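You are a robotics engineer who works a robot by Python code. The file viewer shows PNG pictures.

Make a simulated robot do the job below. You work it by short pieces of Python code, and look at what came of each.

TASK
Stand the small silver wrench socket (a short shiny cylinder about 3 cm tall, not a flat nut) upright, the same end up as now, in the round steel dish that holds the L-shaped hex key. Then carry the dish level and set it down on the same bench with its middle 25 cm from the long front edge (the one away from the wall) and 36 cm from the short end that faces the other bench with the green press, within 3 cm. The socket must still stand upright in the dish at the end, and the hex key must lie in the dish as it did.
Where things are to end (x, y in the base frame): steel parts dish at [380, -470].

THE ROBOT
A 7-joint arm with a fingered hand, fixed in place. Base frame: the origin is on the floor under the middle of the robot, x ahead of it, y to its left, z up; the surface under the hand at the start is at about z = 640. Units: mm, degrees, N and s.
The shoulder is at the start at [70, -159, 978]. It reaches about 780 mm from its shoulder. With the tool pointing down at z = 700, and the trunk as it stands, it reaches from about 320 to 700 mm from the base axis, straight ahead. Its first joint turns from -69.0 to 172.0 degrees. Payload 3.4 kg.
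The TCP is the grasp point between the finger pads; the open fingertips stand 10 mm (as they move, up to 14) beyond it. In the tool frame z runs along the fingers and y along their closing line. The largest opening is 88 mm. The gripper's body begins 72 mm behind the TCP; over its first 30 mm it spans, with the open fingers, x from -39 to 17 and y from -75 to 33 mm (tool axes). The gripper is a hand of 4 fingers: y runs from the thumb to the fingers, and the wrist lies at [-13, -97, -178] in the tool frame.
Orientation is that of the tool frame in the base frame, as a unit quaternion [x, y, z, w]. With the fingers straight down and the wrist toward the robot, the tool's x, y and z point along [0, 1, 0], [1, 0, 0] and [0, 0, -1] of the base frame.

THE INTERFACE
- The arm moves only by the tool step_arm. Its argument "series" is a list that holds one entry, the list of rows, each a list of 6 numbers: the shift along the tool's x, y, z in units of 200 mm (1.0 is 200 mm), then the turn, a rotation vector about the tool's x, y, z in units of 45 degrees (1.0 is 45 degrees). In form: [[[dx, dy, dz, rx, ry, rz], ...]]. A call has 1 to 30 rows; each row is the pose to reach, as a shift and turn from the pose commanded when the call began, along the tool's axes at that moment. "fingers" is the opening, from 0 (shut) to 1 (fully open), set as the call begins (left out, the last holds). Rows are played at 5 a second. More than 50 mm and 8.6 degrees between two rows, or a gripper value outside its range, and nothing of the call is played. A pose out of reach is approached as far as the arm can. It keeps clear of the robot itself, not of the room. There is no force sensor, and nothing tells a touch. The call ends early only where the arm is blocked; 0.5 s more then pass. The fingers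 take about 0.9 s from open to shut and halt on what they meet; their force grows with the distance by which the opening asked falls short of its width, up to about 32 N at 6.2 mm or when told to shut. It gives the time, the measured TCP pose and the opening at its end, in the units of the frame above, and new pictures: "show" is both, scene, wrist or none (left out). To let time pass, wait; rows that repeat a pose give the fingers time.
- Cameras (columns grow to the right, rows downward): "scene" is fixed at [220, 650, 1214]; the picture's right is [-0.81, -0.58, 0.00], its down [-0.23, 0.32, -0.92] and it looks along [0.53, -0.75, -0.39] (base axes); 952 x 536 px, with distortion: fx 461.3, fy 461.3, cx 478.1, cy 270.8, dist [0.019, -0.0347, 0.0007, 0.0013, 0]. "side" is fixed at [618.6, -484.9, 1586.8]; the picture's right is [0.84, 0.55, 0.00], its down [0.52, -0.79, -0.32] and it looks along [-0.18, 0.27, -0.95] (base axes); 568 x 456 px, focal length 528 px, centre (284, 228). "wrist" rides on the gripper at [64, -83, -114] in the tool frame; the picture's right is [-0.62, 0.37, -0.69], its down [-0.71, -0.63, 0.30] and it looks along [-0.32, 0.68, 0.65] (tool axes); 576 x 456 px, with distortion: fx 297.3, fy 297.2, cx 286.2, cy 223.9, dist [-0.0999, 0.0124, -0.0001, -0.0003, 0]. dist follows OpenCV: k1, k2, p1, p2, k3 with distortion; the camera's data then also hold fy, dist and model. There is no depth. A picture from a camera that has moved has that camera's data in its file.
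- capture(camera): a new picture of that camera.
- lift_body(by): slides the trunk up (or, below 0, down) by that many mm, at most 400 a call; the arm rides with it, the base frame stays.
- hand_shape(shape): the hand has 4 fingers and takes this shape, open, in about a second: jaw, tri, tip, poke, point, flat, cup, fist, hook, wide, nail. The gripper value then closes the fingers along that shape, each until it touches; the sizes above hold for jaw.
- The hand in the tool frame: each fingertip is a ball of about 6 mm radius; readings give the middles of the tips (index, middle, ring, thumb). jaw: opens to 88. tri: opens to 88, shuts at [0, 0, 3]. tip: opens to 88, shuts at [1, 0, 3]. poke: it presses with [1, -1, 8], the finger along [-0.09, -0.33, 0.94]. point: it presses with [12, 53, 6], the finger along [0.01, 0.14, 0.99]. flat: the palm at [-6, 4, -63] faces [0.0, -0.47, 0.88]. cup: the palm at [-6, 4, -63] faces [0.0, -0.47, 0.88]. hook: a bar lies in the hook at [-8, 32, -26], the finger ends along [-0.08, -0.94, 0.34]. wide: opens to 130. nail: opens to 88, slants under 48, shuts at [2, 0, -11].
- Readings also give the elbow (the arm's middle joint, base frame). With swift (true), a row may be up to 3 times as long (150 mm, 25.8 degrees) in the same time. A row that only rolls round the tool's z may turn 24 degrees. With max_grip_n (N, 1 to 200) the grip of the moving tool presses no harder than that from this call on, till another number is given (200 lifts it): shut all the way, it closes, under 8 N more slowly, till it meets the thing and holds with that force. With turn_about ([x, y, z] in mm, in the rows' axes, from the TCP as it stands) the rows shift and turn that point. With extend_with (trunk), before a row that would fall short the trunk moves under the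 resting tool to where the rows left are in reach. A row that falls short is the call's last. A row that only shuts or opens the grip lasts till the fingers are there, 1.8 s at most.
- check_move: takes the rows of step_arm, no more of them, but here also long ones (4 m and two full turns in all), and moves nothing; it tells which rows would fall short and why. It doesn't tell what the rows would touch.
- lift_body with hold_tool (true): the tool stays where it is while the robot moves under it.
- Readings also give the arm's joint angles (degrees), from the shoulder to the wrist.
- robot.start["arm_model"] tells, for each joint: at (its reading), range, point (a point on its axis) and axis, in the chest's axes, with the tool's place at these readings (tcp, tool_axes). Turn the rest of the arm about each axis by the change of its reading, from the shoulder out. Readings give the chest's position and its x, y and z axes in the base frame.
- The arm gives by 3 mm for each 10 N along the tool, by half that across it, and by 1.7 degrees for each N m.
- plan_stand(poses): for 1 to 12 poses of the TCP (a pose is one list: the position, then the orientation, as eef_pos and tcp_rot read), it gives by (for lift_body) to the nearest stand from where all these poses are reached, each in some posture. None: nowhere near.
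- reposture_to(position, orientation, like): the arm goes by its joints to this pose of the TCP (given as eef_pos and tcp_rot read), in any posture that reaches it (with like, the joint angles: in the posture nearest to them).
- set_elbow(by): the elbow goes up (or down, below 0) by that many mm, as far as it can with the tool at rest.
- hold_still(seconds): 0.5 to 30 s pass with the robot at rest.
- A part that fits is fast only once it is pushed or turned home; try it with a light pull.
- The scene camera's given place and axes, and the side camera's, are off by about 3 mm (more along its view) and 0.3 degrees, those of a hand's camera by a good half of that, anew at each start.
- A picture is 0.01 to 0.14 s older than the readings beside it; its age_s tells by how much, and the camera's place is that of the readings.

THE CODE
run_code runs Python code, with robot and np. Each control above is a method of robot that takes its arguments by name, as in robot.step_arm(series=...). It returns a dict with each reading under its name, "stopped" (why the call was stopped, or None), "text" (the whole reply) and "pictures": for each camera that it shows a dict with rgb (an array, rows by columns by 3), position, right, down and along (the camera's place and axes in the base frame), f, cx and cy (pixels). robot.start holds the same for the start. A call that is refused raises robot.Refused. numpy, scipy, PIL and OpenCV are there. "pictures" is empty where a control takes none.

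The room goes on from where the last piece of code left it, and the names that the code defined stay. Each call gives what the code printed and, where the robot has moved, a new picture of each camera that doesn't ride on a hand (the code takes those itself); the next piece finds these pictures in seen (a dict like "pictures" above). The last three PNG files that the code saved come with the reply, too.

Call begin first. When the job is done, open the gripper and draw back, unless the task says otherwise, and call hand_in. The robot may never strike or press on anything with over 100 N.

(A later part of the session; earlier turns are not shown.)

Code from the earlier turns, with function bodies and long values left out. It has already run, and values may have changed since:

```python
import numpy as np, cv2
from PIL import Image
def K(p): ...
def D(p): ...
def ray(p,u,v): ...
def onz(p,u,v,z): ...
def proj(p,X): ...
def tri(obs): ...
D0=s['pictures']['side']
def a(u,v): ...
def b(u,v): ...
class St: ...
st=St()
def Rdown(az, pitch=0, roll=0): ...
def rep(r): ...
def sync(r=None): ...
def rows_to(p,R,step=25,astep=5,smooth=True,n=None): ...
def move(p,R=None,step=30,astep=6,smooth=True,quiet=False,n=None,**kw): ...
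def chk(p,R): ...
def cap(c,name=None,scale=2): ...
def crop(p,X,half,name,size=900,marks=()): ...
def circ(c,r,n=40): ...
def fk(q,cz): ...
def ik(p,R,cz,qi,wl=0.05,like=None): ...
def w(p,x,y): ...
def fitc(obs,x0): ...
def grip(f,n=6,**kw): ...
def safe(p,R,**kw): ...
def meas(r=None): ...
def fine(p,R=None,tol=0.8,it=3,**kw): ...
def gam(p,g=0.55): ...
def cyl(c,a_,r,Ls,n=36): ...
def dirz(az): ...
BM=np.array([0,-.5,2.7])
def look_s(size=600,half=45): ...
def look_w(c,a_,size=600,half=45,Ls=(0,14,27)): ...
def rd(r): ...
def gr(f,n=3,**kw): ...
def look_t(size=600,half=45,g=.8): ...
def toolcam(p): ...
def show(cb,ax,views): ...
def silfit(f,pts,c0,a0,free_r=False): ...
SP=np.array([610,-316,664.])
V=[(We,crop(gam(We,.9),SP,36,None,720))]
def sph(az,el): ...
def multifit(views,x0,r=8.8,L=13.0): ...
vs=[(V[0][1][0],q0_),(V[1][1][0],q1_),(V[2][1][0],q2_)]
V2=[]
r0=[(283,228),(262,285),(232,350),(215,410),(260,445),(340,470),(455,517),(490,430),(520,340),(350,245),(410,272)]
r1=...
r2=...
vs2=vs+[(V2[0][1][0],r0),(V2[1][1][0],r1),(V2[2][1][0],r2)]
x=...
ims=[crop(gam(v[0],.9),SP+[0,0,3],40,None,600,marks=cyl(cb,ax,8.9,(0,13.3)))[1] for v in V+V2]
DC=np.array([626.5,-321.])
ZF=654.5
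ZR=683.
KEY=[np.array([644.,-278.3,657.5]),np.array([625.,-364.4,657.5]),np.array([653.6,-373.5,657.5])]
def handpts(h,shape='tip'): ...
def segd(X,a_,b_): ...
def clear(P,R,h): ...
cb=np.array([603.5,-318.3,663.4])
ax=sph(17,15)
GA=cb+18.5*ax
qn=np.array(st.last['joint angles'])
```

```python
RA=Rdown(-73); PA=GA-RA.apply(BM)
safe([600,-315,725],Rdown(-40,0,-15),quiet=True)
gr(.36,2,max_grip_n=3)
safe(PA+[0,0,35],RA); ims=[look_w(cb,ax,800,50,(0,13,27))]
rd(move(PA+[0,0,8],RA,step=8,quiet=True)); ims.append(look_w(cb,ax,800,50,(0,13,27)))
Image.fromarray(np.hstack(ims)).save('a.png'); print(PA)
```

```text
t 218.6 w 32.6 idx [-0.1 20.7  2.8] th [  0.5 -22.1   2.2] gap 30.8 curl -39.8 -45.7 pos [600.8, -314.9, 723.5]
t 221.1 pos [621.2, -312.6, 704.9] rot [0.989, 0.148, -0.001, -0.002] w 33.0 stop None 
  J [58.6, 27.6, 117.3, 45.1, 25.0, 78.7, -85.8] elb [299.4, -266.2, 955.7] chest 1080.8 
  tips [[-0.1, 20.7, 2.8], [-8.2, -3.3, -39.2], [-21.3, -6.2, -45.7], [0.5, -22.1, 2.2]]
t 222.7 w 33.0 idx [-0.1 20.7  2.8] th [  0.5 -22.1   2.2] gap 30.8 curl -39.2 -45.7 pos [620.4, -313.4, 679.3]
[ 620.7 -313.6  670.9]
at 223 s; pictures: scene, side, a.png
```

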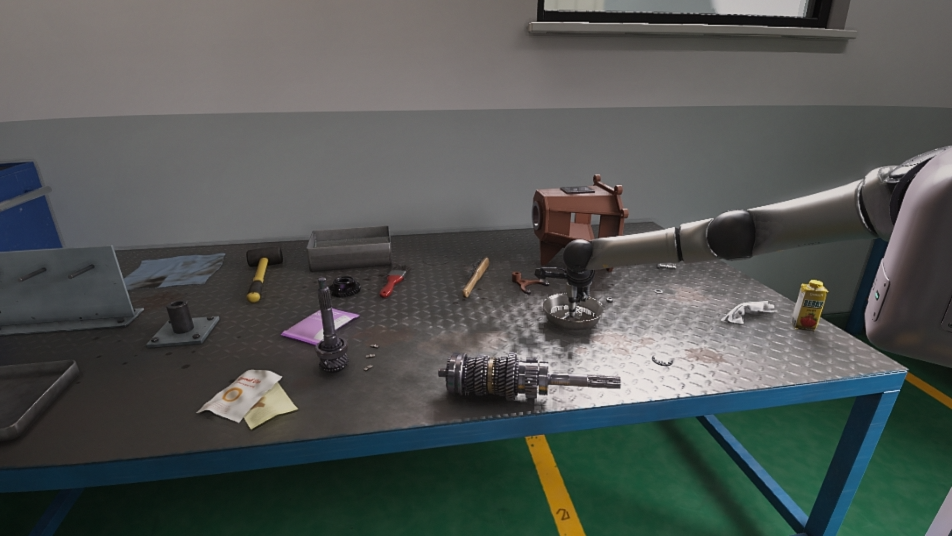

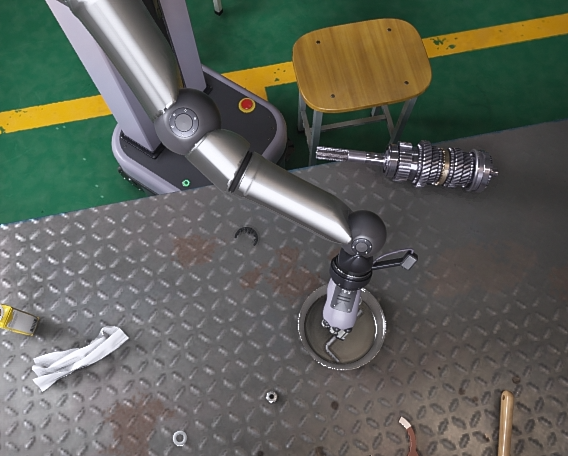

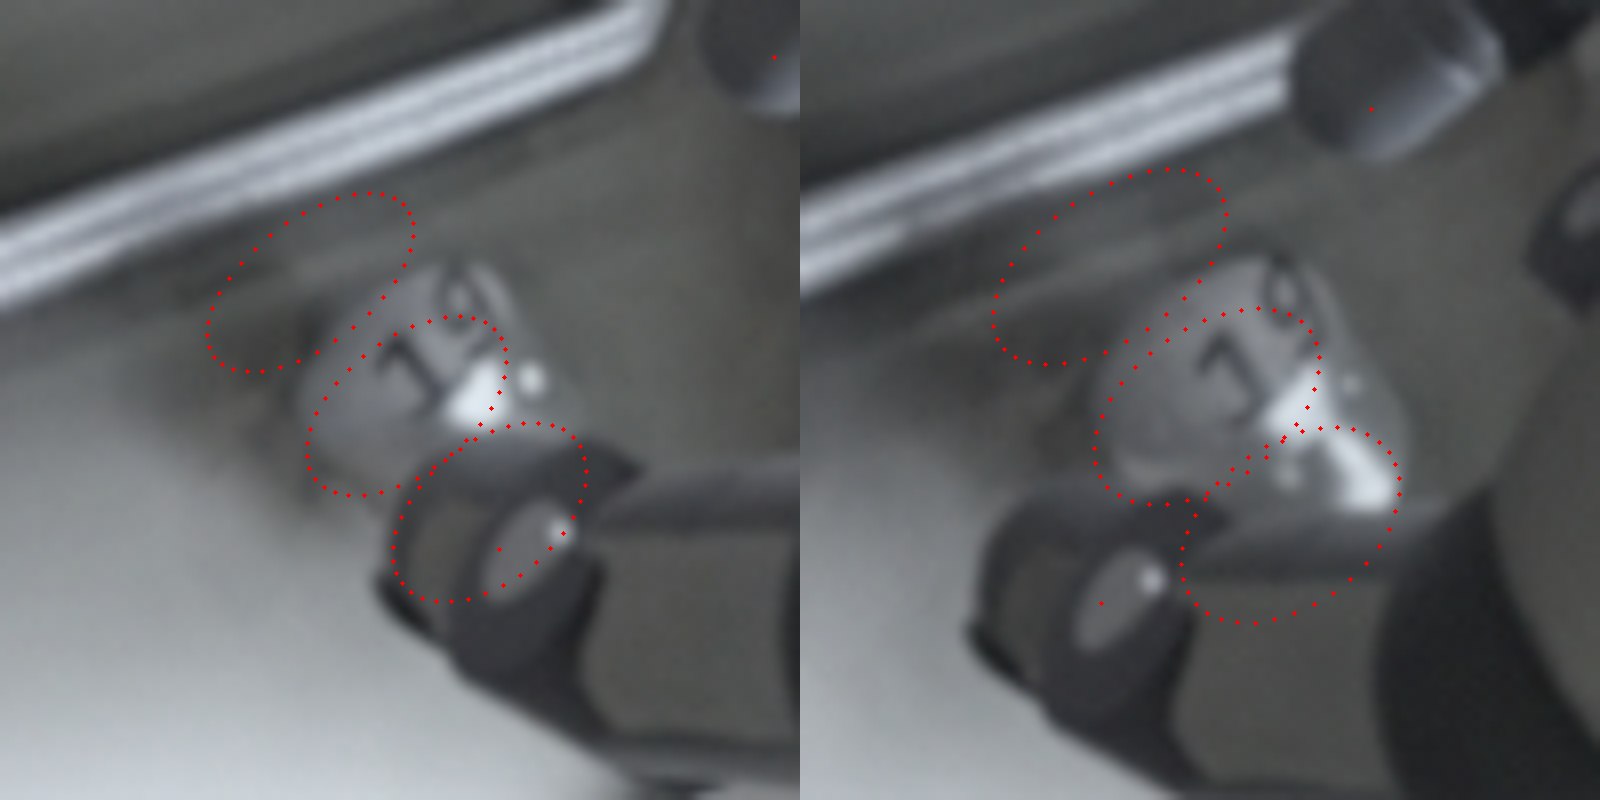

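```python
sh=RA.apply([1.3,1.2,0]); cb=cb+sh; PA=PA+sh
rd(move(PA,RA,step=3,quiet=True)); ims=[look_w(cb,ax,600,45,(0,13.5))]
gr(0.3,2,max_grip_n=3); gr(0,6,max_grip_n=3); rd(robot.hold_still(seconds=1)); ims.append(look_w(cb,ax,600,45,(0,13.5)))
gr(0,4,max_grip_n=4.5); ims.append(look_w(cb,ax,600,45,(0,13.5)))
Image.fromarray(np.hstack(ims)).save('a.png')
```

```text
t 224.2 w 33.0 idx [-0.1 20.7  2.8] th [  0.5 -22.1   2.2] gap 30.8 curl -39.2 -45.7 pos [622.6, -313.9, 670.0]
t 225.4 w 28.2 idx [-0.9 18.5  2.6] th [ -0.4 -20.    2.4] gap 26.5 curl -39.2 -46.8 pos [622.6, -313.9, 670.0]
t 227.1 w 23.8 idx [ 0.6 17.6  2.8] th [ -0.2 -16.3   2.6] gap 21.9 curl -43.9 -51.5 pos [622.6, -313.9, 669.9]
t 228.1 w 23.8 idx [ 0.6 17.6  2.8] th [ -0.2 -16.3   2.6] gap 21.9 curl -43.9 -51.5 pos [622.6, -313.9, 669.9]
t 229.0 w 22.7 idx [ 1.3 17.8  3. ] th [ -0.2 -16.3   2.6] gap 22.1 curl -47.4 -51.7 pos [622.6, -313.9, 670.0]
at 229 s; pictures: scene, side, a.png
```

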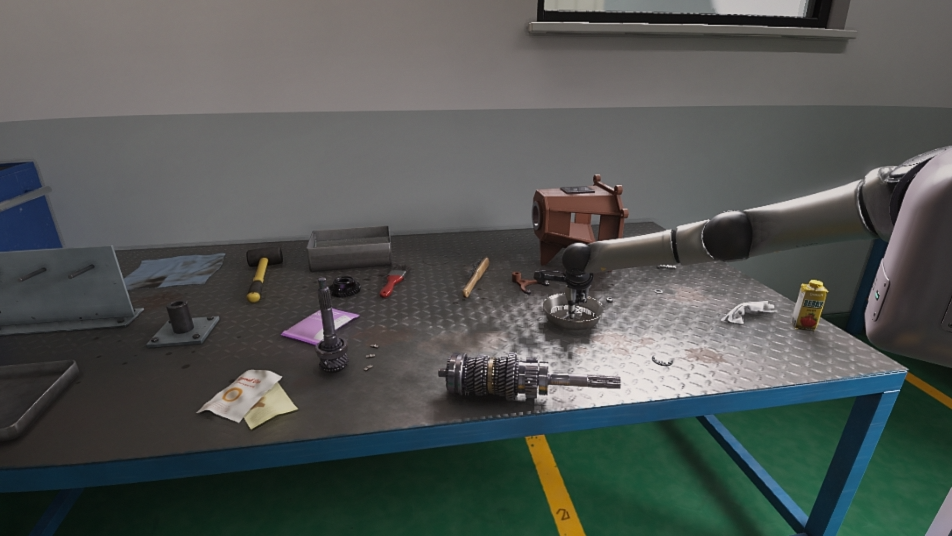

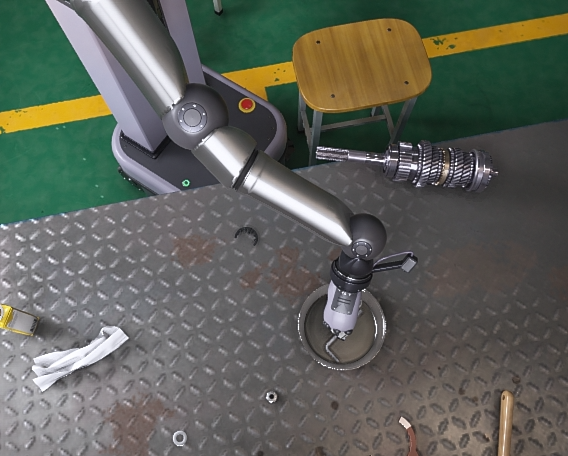

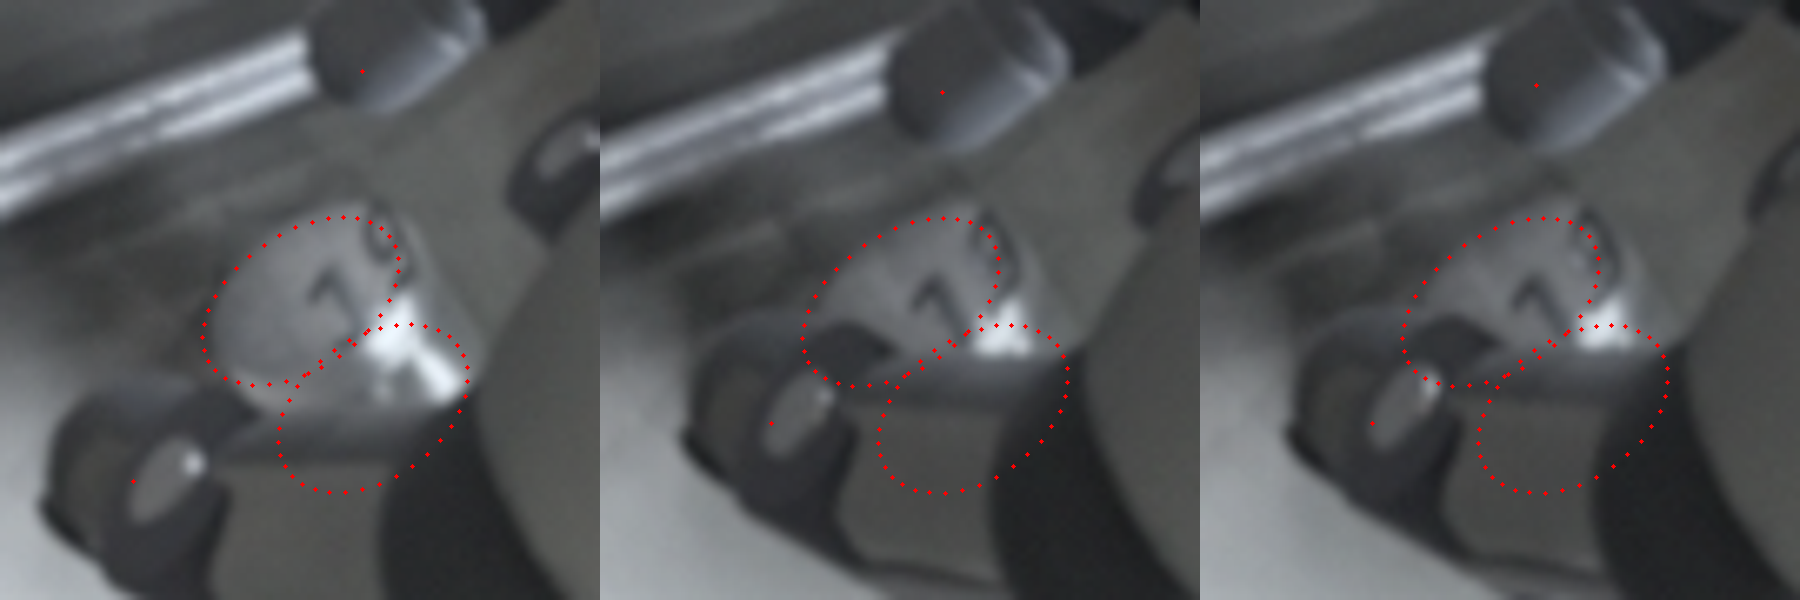

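```python
P,Q=meas(); cT=Q.inv().apply(cb-P); aT=Q.inv().apply(ax); print(cT,aT)
def look_t(size=600,half=45,g=.8,Ls=(0,13.5)):
    T=toolcam(cap('wrist')); look_t.T=T
    f,im=crop(gam(T,g),cT+13*aT,half,None,size,marks=cyl(cT,aT,8.9,Ls)+[np.array(st.last['fingertips'])[[0,3]]]); look_t.f=f
    return im
ims=[look_t()]
rd(move(st.p+[0,0,7],step=3,quiet=True)); ims.append(look_t())
RA2=Rdown(-15,0,-15); PA2=np.array([599,-325,665.5])-RA2.apply(BM)
if 18<st.last['fingertips'][0][1]-st.last['fingertips'][3][1]-12:
    rd(safe(PA2+[0,0,7],RA2,astep=6,quiet=True)); ims.append(look_t())
Image.fromarray(np.hstack(ims)).save('a.png'); print(PA2,RA2.apply(aT))
```

```text
[-18.2  -0.2   6.6] [ 1.   0.  -0.3]
t 230.2 w 22.2 idx [ 1.3 17.8  3. ] th [ -0.2 -16.3   2.6] gap 22.1 curl -47.4 -51.7 pos [623.8, -313.7, 677.1]
t 234.0 w 23.4 idx [ 1.3 17.8  3. ] th [ -0.2 -16.3   2.6] gap 22.1 curl -47.4 -52.6 pos [600.7, -324.3, 674.4]
[ 599.7 -324.5  668.1] [0.3 1.  0. ]
at 234 s; pictures: scene, side, a.png
```

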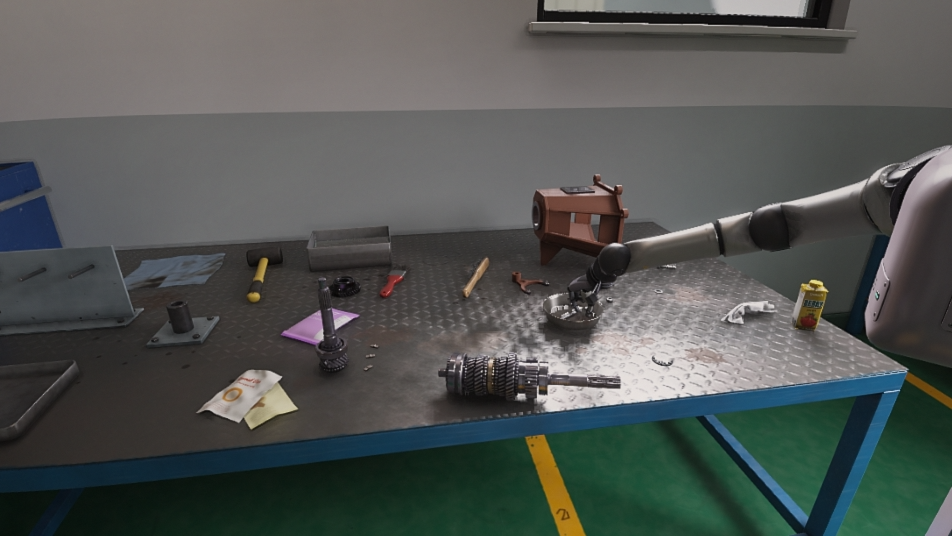

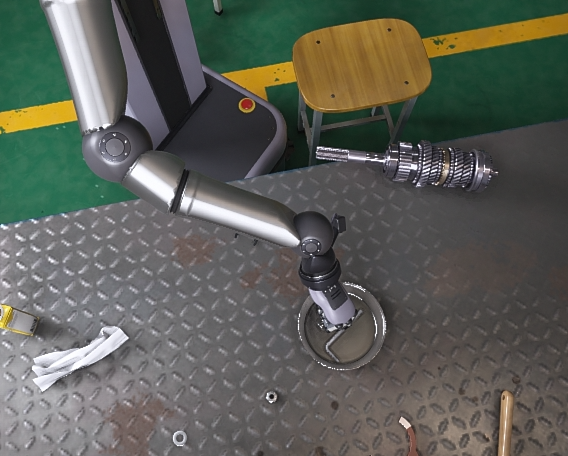

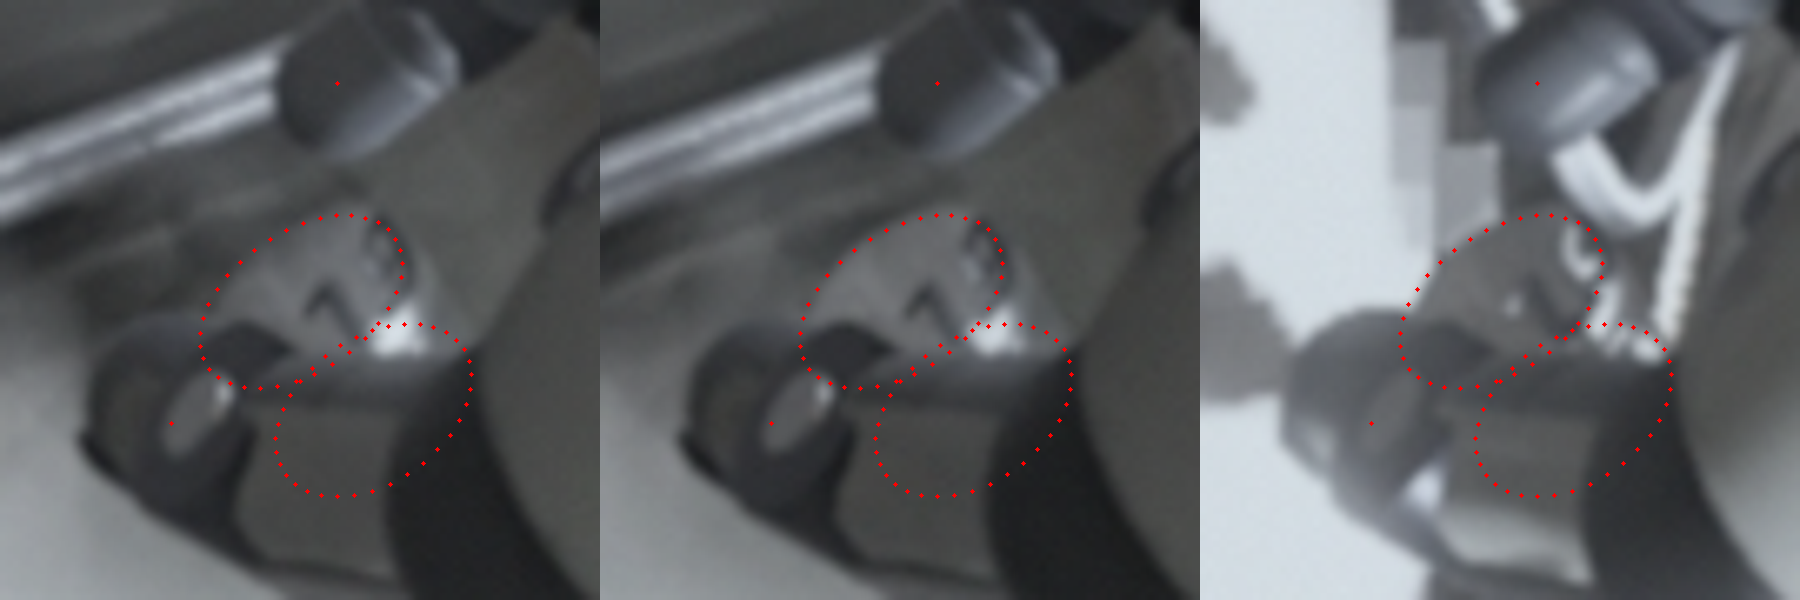

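```python
def shift(A,B,X,half=10):
    u,v=proj(A,X)[0].round().astype(int); k=6
    g=lambda p,h:cv2.resize(cv2.cvtColor(p['rgb'][v-h:v+h,u-h:u+h],cv2.COLOR_RGB2GRAY).astype(np.float32),None,fx=k,fy=k,interpolation=cv2.INTER_CUBIC)
    m=cv2.matchTemplate(g(B,half+5),g(A,half),cv2.TM_CCOEFF_NORMED); _,mx,_,l=cv2.minMaxLoc(m)
    return (np.array(l)/k-5).round(1),round(mx,2)
rd(move(PA2+[-1,0,3.5],RA2,step=2,quiet=True)); ims=[look_t(450)]; Tref=look_t.T
for dz in (2.2,1.0,-0.2):
    rd(move(PA2+[-1,0,dz],RA2,n=2,quiet=True)); ims.append(look_t(450))
    print(dz,shift(Tref,look_t.T,[0,17,2]),shift(Tref,look_t.T,[0,-22,-4]),shift(Tref,look_t.T,cT+13*aT))
Image.fromarray(np.hstack(ims)).save('a.png')
```

```text
t 234.9 w 23.4 idx [ 1.3 17.8  3. ] th [ -0.2 -16.3   2.6] gap 22.1 curl -47.4 -52.6 pos [598.8, -324.6, 669.9]
t 235.4 w 23.4 idx [ 1.3 17.8  3. ] th [ -0.2 -16.3   2.6] gap 22.1 curl -47.4 -52.6 pos [598.7, -324.6, 669.7]
2.2 (array([ 0.3, -0.2]), 0.99) (array([0., 0.]), 1.0) (array([0., 0.]), 0.95)
t 236.0 w 23.4 idx [ 1.3 17.8  3. ] th [ -0.2 -16.3   2.6] gap 22.1 curl -47.4 -52.6 pos [599.1, -324.6, 668.5]
1.0 (array([ 0.8, -0.5]), 0.98) (array([0., 0.]), 1.0) (array([-0.2,  0. ]), 0.95)
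t 236.8 w 23.6 idx [ 1.3 17.8  3. ] th [ -0.2 -16.3   2.6] gap 22.1 curl -47.4 -52.6 pos [597.8, -323.7, 667.2]
-0.2 (array([ 2.2, -1.5]), 0.95) (array([0., 0.]), 1.0) (array([0.2, 0.5]), 0.77)
at 237 s; pictures: scene, side, a.png
```

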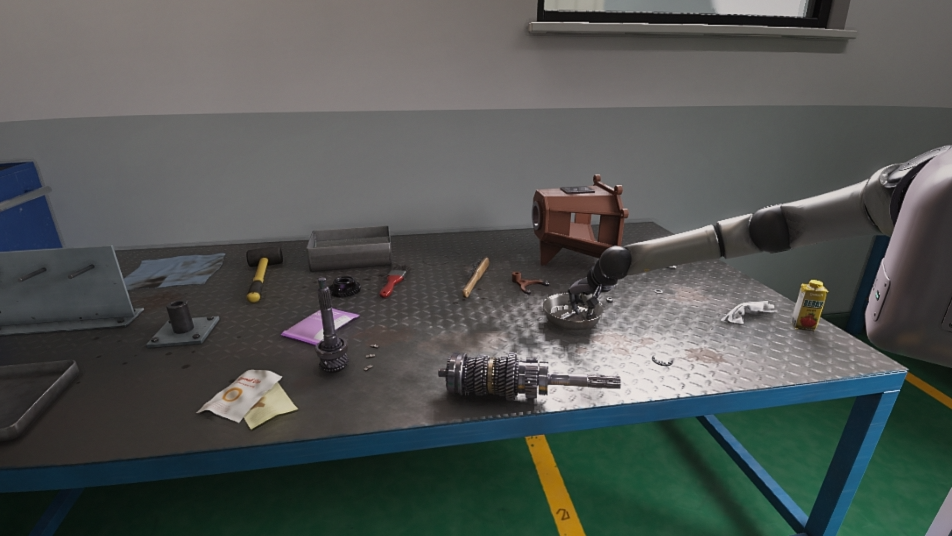

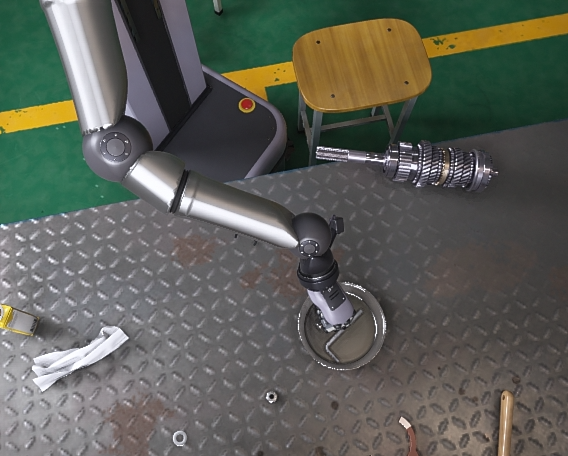

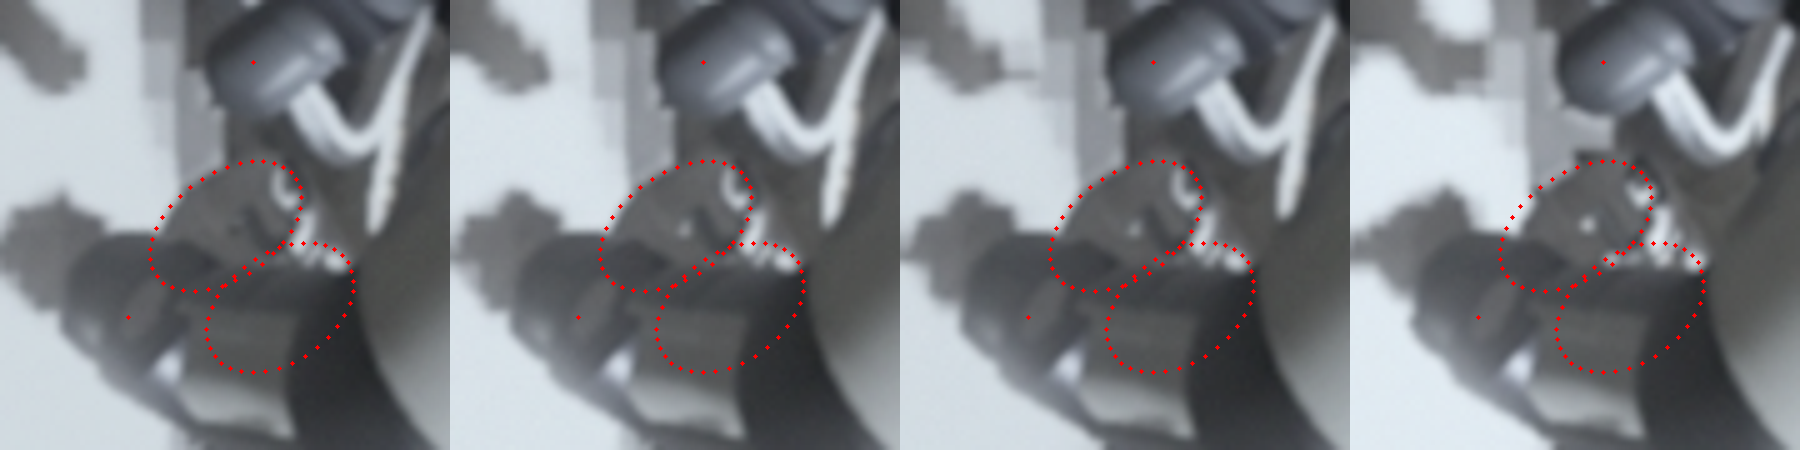

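```python
rd(move(PA2+[-1,0,0.4],RA2,n=2,quiet=True))
gr(0,3,max_grip_n=2); gr(.31,4); ims=[look_t()]
gr(.37,4); rd(robot.hold_still(seconds=1.5)); ims.append(look_t())
Wr0=cap('wrist')
rd(move(st.p+[0,0,25],step=8,quiet=True)); rd(robot.hold_still(seconds=1)); Wr1=cap('wrist')
SP=np.array([598,-334,666.])
fr1,im=crop(gam(Wr1,.9),SP,45,None,600); ims.append(im)
Image.fromarray(np.hstack(ims)).save('a.png')
```

```text
t 237.3 w 23.7 idx [ 1.3 17.8  3. ] th [ -0.3 -15.5   1.6] gap 21.3 curl -47.4 -52.6 pos [597.6, -323.6, 667.3]
t 238.4 w 20.5 idx [ 0.3 17.3  4.1] th [  0.1 -17.3   2.1] gap 22.6 curl -44.2 -50.4 pos [597.6, -323.5, 667.5]
t 239.8 w 26.4 idx [ 0.2 20.6  4. ] th [  0.  -20.3   1.2] gap 28.9 curl -41.1 -47.8 pos [597.7, -323.5, 667.1]
t 241.0 w 31.8 idx [-0.8 22.3  4.3] th [  0.2 -23.4   1.6] gap 33.7 curl -40.6 -45.7 pos [597.7, -323.6, 667.1]
t 242.5 w 31.8 idx [-0.8 22.3  4.3] th [  0.2 -23.4   1.6] gap 33.7 curl -40.6 -45.7 pos [597.7, -323.6, 667.1]
t 243.9 w 31.8 idx [-0.8 22.3  4.3] th [  0.2 -23.4   1.6] gap 33.7 curl -40.6 -45.7 pos [599.4, -323.8, 692.3]
t 244.9 w 31.8 idx [-0.8 22.3  4.3] th [  0.2 -23.4   1.6] gap 33.7 curl -40.6 -45.7 pos [599.4, -323.9, 692.4]
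at 245 s; pictures: scene, side, a.png
```

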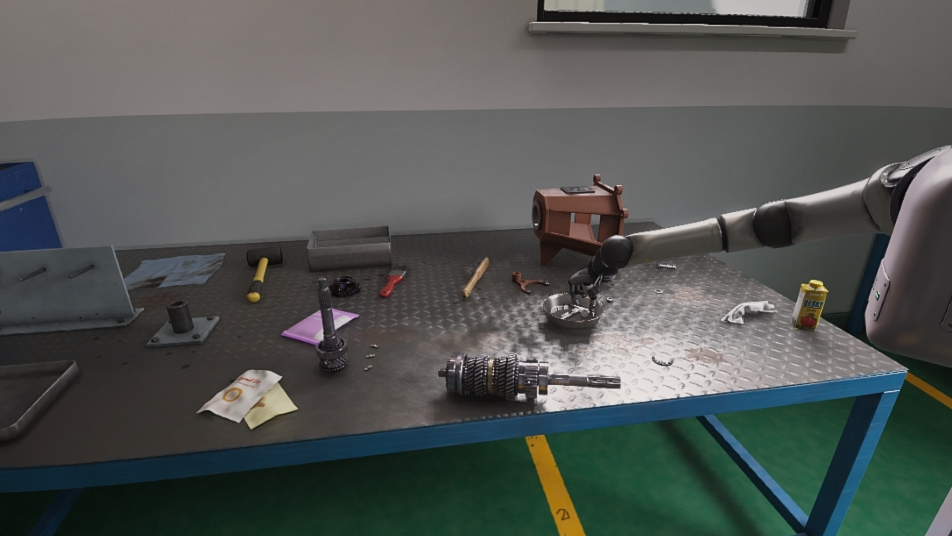

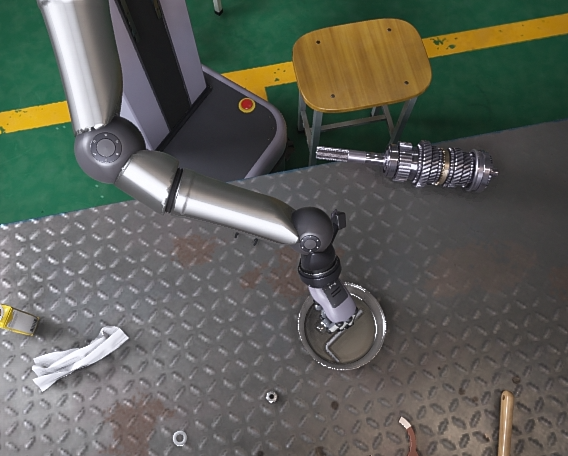

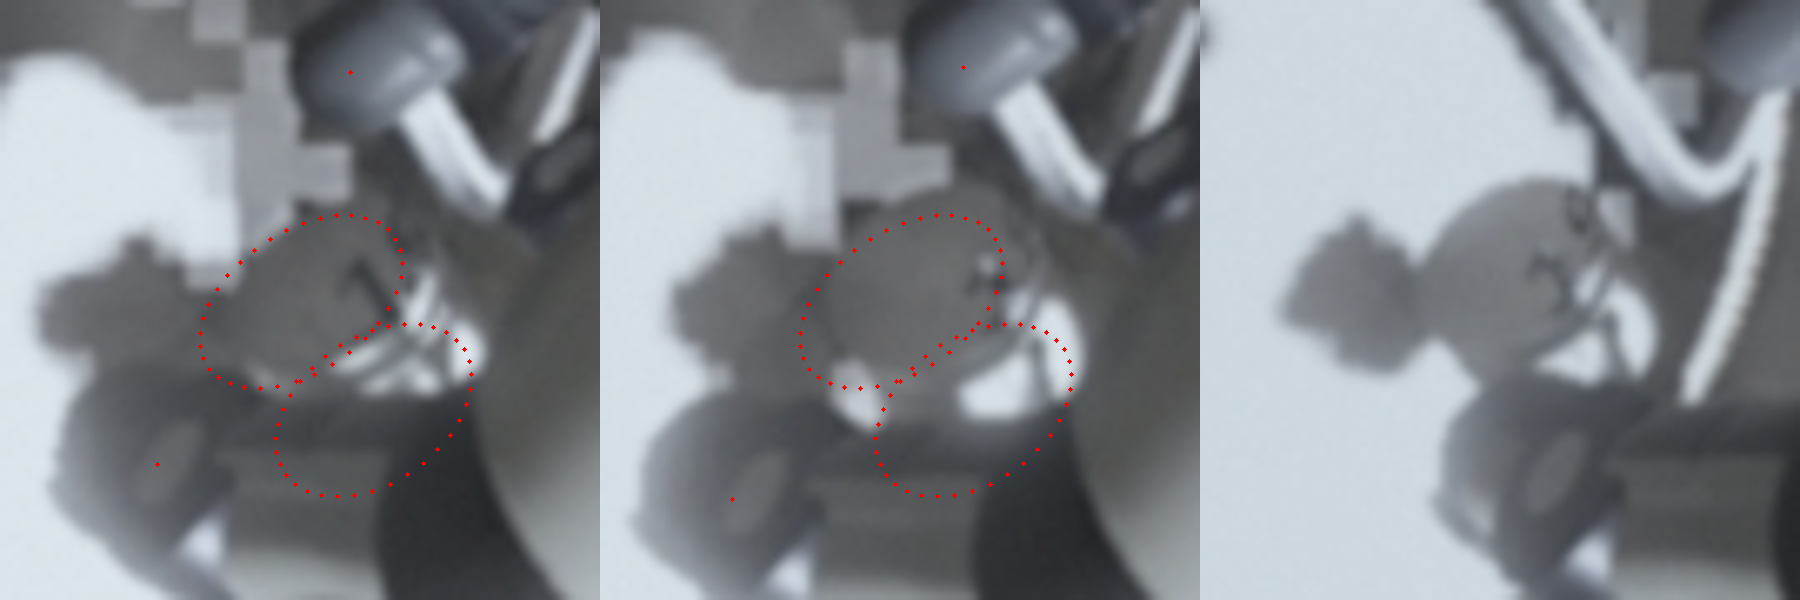

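```python
move(st.p+[0,0,20],step=10,quiet=True)
V3=[]
for p,R in (([585,-365,705],Rdown(-10,0,20)),([605,-365,705],Rdown(-45,0,0)),([605,-355,705],Rdown(-15,0,-20)),([605,-345,705],Rdown(-15,0,-45))):
    r=safe(p,R,quiet=True)
    if r is None: continue
    print(r['joint angles'],r['elbow'])
    W=cap('wrist'); V3.append((W,crop(gam(W,.9),SP,36,None,720)))
ims=[v[1][1] for v in V3]
while len(ims)<4: ims.append(ims[-1]*0)
Image.fromarray(np.vstack([np.hstack(ims[:2]),np.hstack(ims[2:])])).save('a.png')
```

```text
[94.7, 38.7, 9.0, 56.6, 62.2, -23.8, -79.2] [294.6, -329.4, 1075.9]
[98.2, 27.4, 14.0, 61.7, 83.7, 26.1, -78.3] [322.0, -279.3, 1091.5]
[99.4, 21.2, 7.2, 64.8, 70.3, 21.9, -92.4] [332.8, -257.8, 1097.8]
[91.1, 8.4, 4.7, 55.6, 78.3, 43.4, -103.7] [347.9, -196.0, 1064.5]
at 257 s; pictures: scene, side, a.png
```

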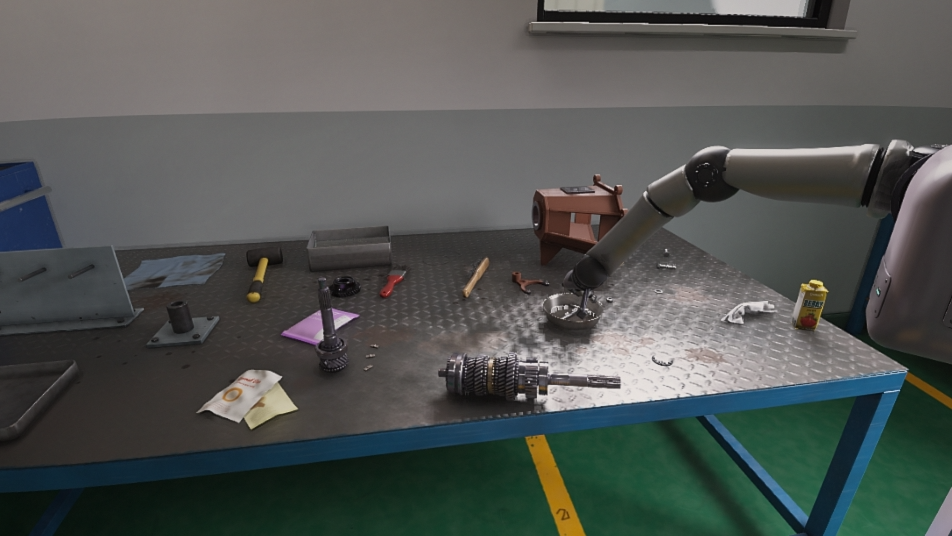

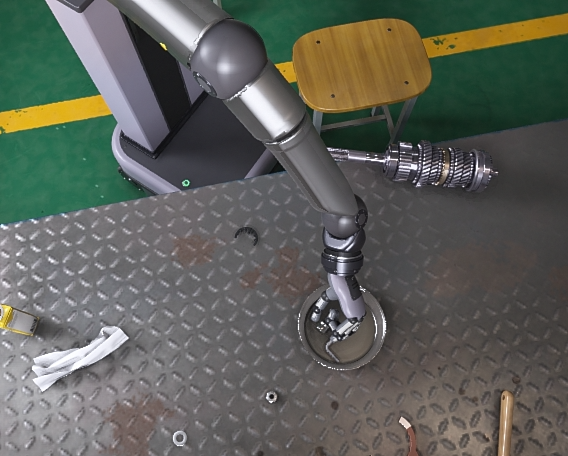

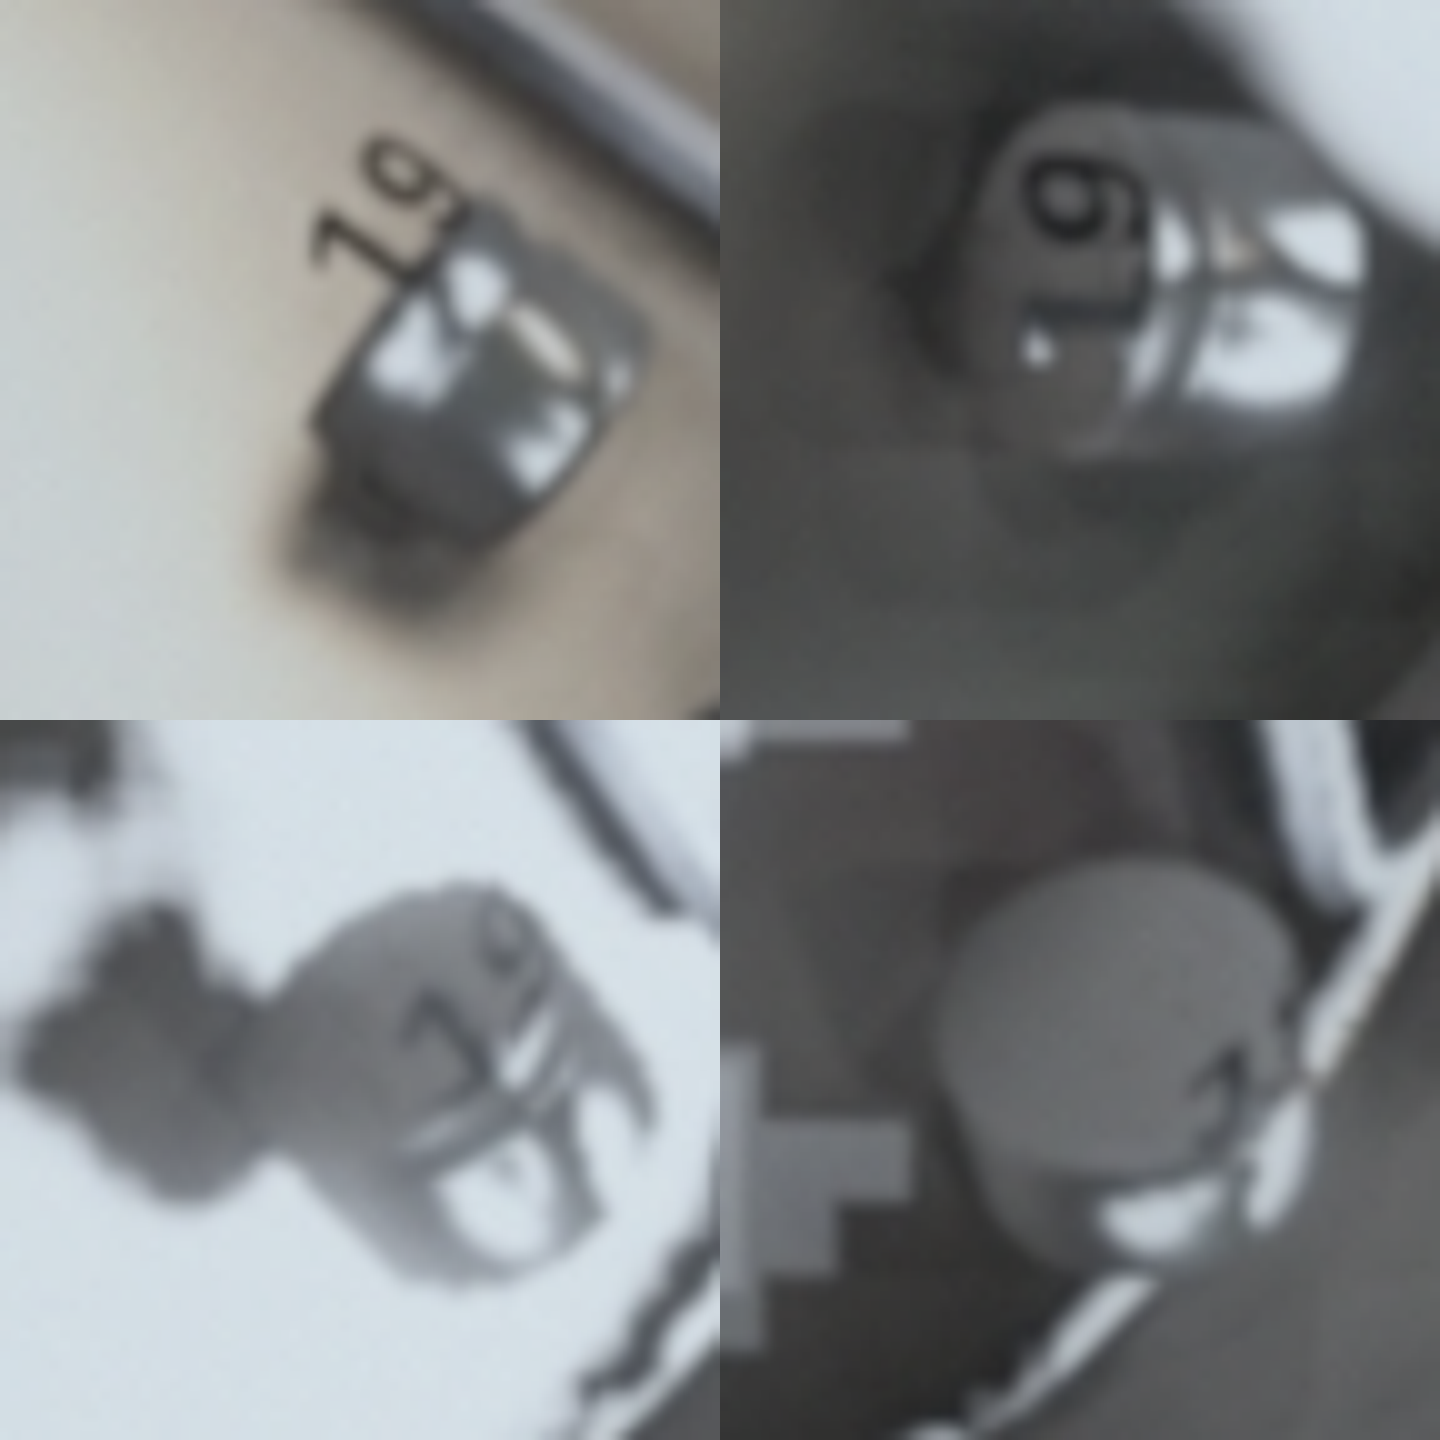

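```python
u0=[(487,198),(440,250),(380,320),(340,375),(312,420),(400,495),(485,548),(550,490),(610,410),(650,335),(630,300),(570,255)]
u1=[(x-720,y) for x,y in [(1090,102),(1030,125),(985,190),(962,280),(970,380),(1010,445),(1080,460),(1200,455),(1300,440),(1350,370),(1368,260),(1170,112),(1270,125)]]
u2=[(x,y-720) for x,y in [(470,882),(390,900),(310,955),(262,1020),(255,1110),(290,1165),(350,1228),(400,1275),(470,1288),(560,1255),(660,1120),(620,1035),(550,935)]]
u3=[(x-720,y-720) for x,y in [(1140,856),(1040,885),(970,945),(937,1030),(960,1120),(1000,1215),(1060,1268),(1150,1275),(1250,900),(1295,975),(1312,1140)]]
vs3=[(v[1][0],u) for v,u in zip(V3,(u0,u1,u2,u3))]
for x0 in ([594,-342,665,75,0],[594,-342,664,75,12]): x=multifit(vs3,x0,r=9.0,L=13.3)
cb=x[:3]; ax=sph(x[3],x[4])
print('1 top',tri([vs3[0][0](322,222),vs3[1][0](1025-720,310),vs3[2][0](432,997-720),vs3[3][0](1238-720,1055-720)]),'1 foot',tri([vs3[0][0](400,285),vs3[1][0](1138-720,315),vs3[2][0](472,1085-720),vs3[3][0](1225-720,1130-720)]))
ims=[crop(gam(v[0],.9),SP,36,None,600,marks=cyl(cb,ax,9,(0,13.3)))[1] for v in V3]
Image.fromarray(np.vstack([np.hstack(ims[:2]),np.hstack(ims[2:])])).save('a.png')
Dd=cap('side'); dif=dict(Dd,rgb=np.clip(128+2*(Dd['rgb'].astype(int)-D0['rgb']),0,255).astype(np.uint8)); crop(dif,[627,-321,662],50,'b.png',600);
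```

```text
[ 600.4 -346.1  665.    82.3    8.8    2.2    1.6   -0.6   -0.5   -0.4    0.9   -2.1   -0.7] rms 0.33
[ 600.4 -346.1  665.    82.3    8.8    2.2    1.6   -0.6   -0.5   -0.4    0.9   -2.1   -0.7] rms 0.33
1 top (array([ 600.3, -327.6,  675.4]), [np.float64(0.4), np.float64(1.0), np.float64(0.5), np.float64(0.3)]) 1 foot (array([ 598.9, -333.8,  673.9]), [np.float64(0.5), np.float64(0.9), np.float64(0.8), np.float64(0.6)])
at 257 s; pictures: a.png, b.png
```

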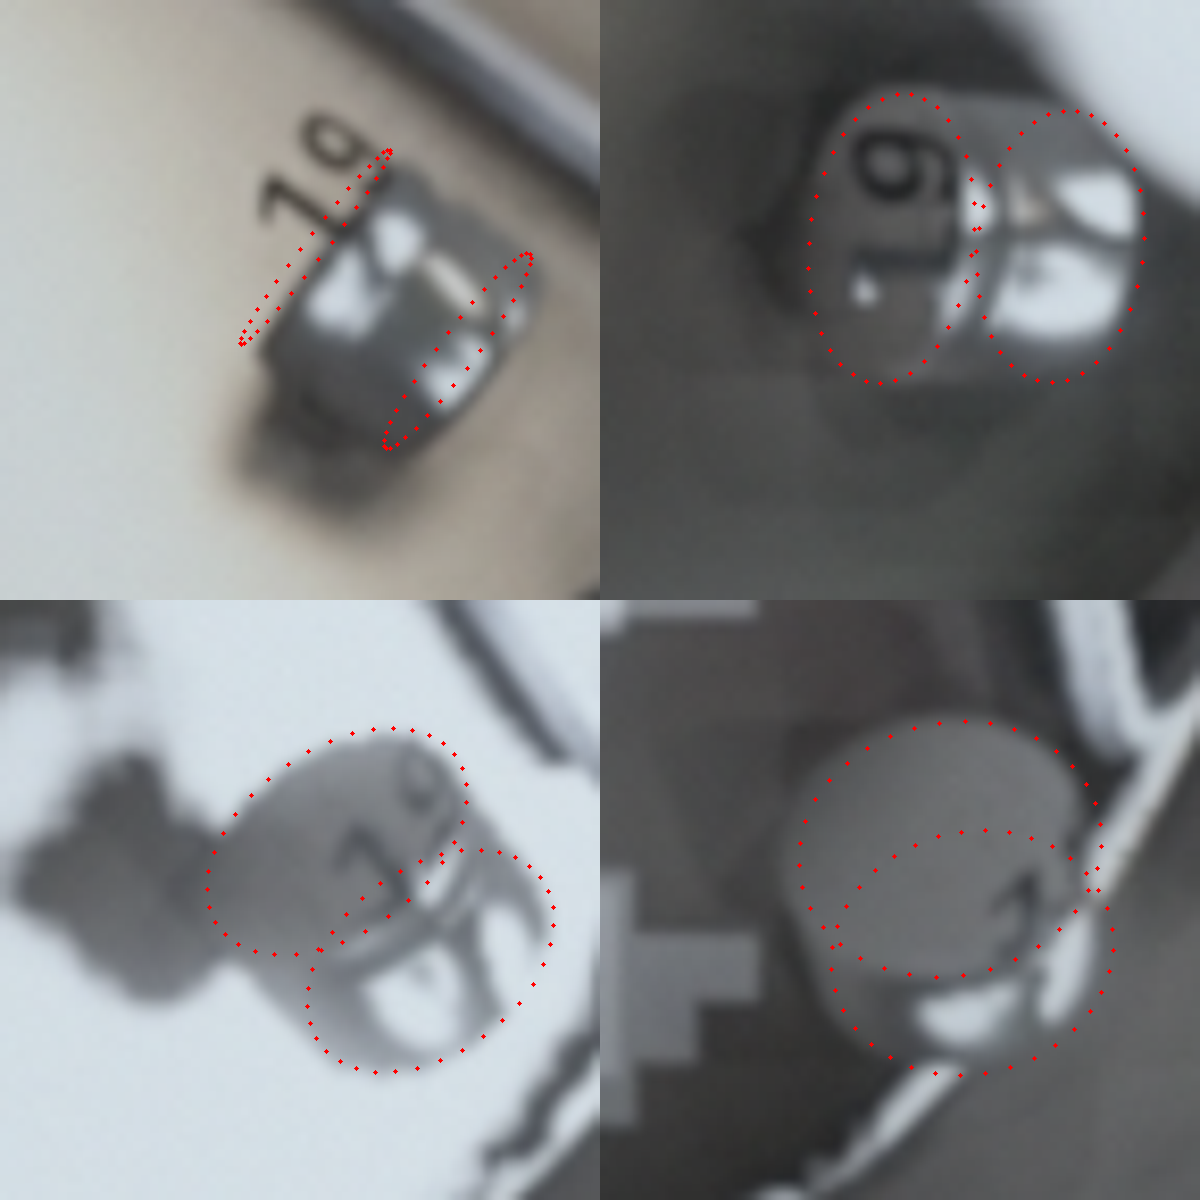

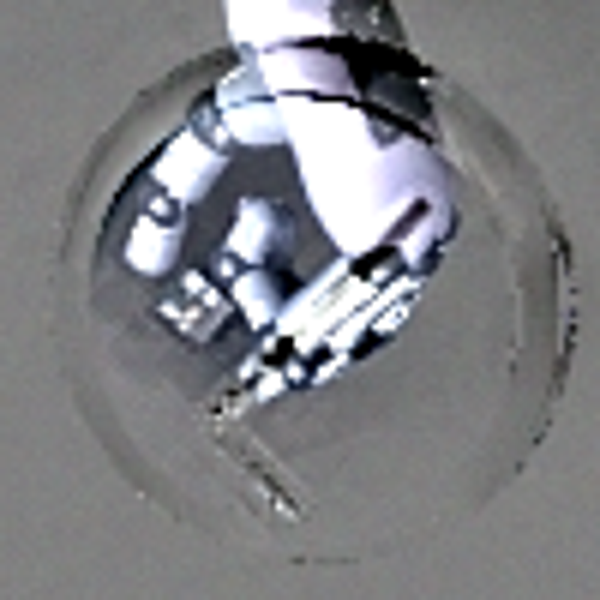

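```python
cb=np.array([600.4,-346.,664.6]); ax=sph(81,11); GB=cb+18.5*ax; print(GB); ZF=655.
RB=Rdown(-9,0,-40); PB=GB-RB.apply(BM)
qn=np.array(st.last['joint angles']); cz=st.last['chest position'][2]
for nm,G,R in (('B',GB,RB),('mid',[604,-320,680],Rdown(-14,0,0)),('C',[605,-315,674],Rdown(-9,0,39)),('C',[605,-315,674],Rdown(-20,0,39)),('C',[605,-322,674],Rdown(-20,0,39))):
    P=np.array(G)-R.apply(BM); q,e,m,el=ik(P,R,cz,qn,like=qn)
    print(nm,G,clear(P,R,23),q,'err %.1f marg %.0f'%(e,m))
safe(PB+[0,0,25],RB)
rd(move(PB+[0,0,7],RB,step=7,quiet=True)); ims=[look_w(cb,ax,900,45,(0,13.3))]
Image.fromarray(np.hstack(ims)).save('a.png'); print(PB)
```

```text
[ 603.2 -328.1  668.1]
B [ 603.2 -328.1  668.1] wall 9.5 ([  2. -36. -32.]) floor 6.1 key 1.7 table 20.1 [ 87.6   8.3   4.2  55.6  70.3  36.4 -95.6] err 0.0 marg 31
mid [604, -320, 680] wall 16.1 ([  1. -33. -12.]) floor 18.2 key 13.4 table 32.2 [ 93.5  34.9  25.3  64.   61.1  12.3 -91.9] err 0.0 marg 58
C [605, -315, 674] wall 12.2 ([  1. -33. -12.]) floor 12.6 key 8.1 table 26.6 [ 71.2  30.5   9.1  26.   73.2 -47.2 -62.3] err 0.0 marg 24
C [605, -315, 674] wall 11.4 ([  1. -34. -17.]) floor 12.6 key 8.1 table 26.6 [ 81.1  36.7  18.5  47.9  79.4 -31.4 -77.9] err 0.0 marg 46
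C [605, -322, 674] wall 10.7 ([-28.  21. -52.]) floor 12.6 key 7.6 table 26.6 [ 80.3  36.4  17.4  45.8  78.7 -32.7 -75.8] err 0.0 marg 44
t 258.5 pos [605.8, -327.2, 694.9] rot [0.715, 0.609, -0.261, 0.221] w 31.8 stop None 
  J [93.8, 8.3, 3.4, 62.3, 70.0, 37.1, -94.7] elb [346.7, -199.8, 1074.7] chest 1085.8 
  tips [[-0.8, 22.3, 4.3], [-7.0, -3.7, -40.6], [-20.6, -5.8, -45.7], [0.2, -23.4, 1.6]]
t 259.8 w 31.8 idx [-0.8 22.3  4.3] th [  0.2 -23.4   1.6] gap 33.7 curl -40.6 -45.7 pos [604.4, -325.6, 676.4]
[ 604.  -326.4  670.2]
at 260 s; pictures: scene, side, a.png
```

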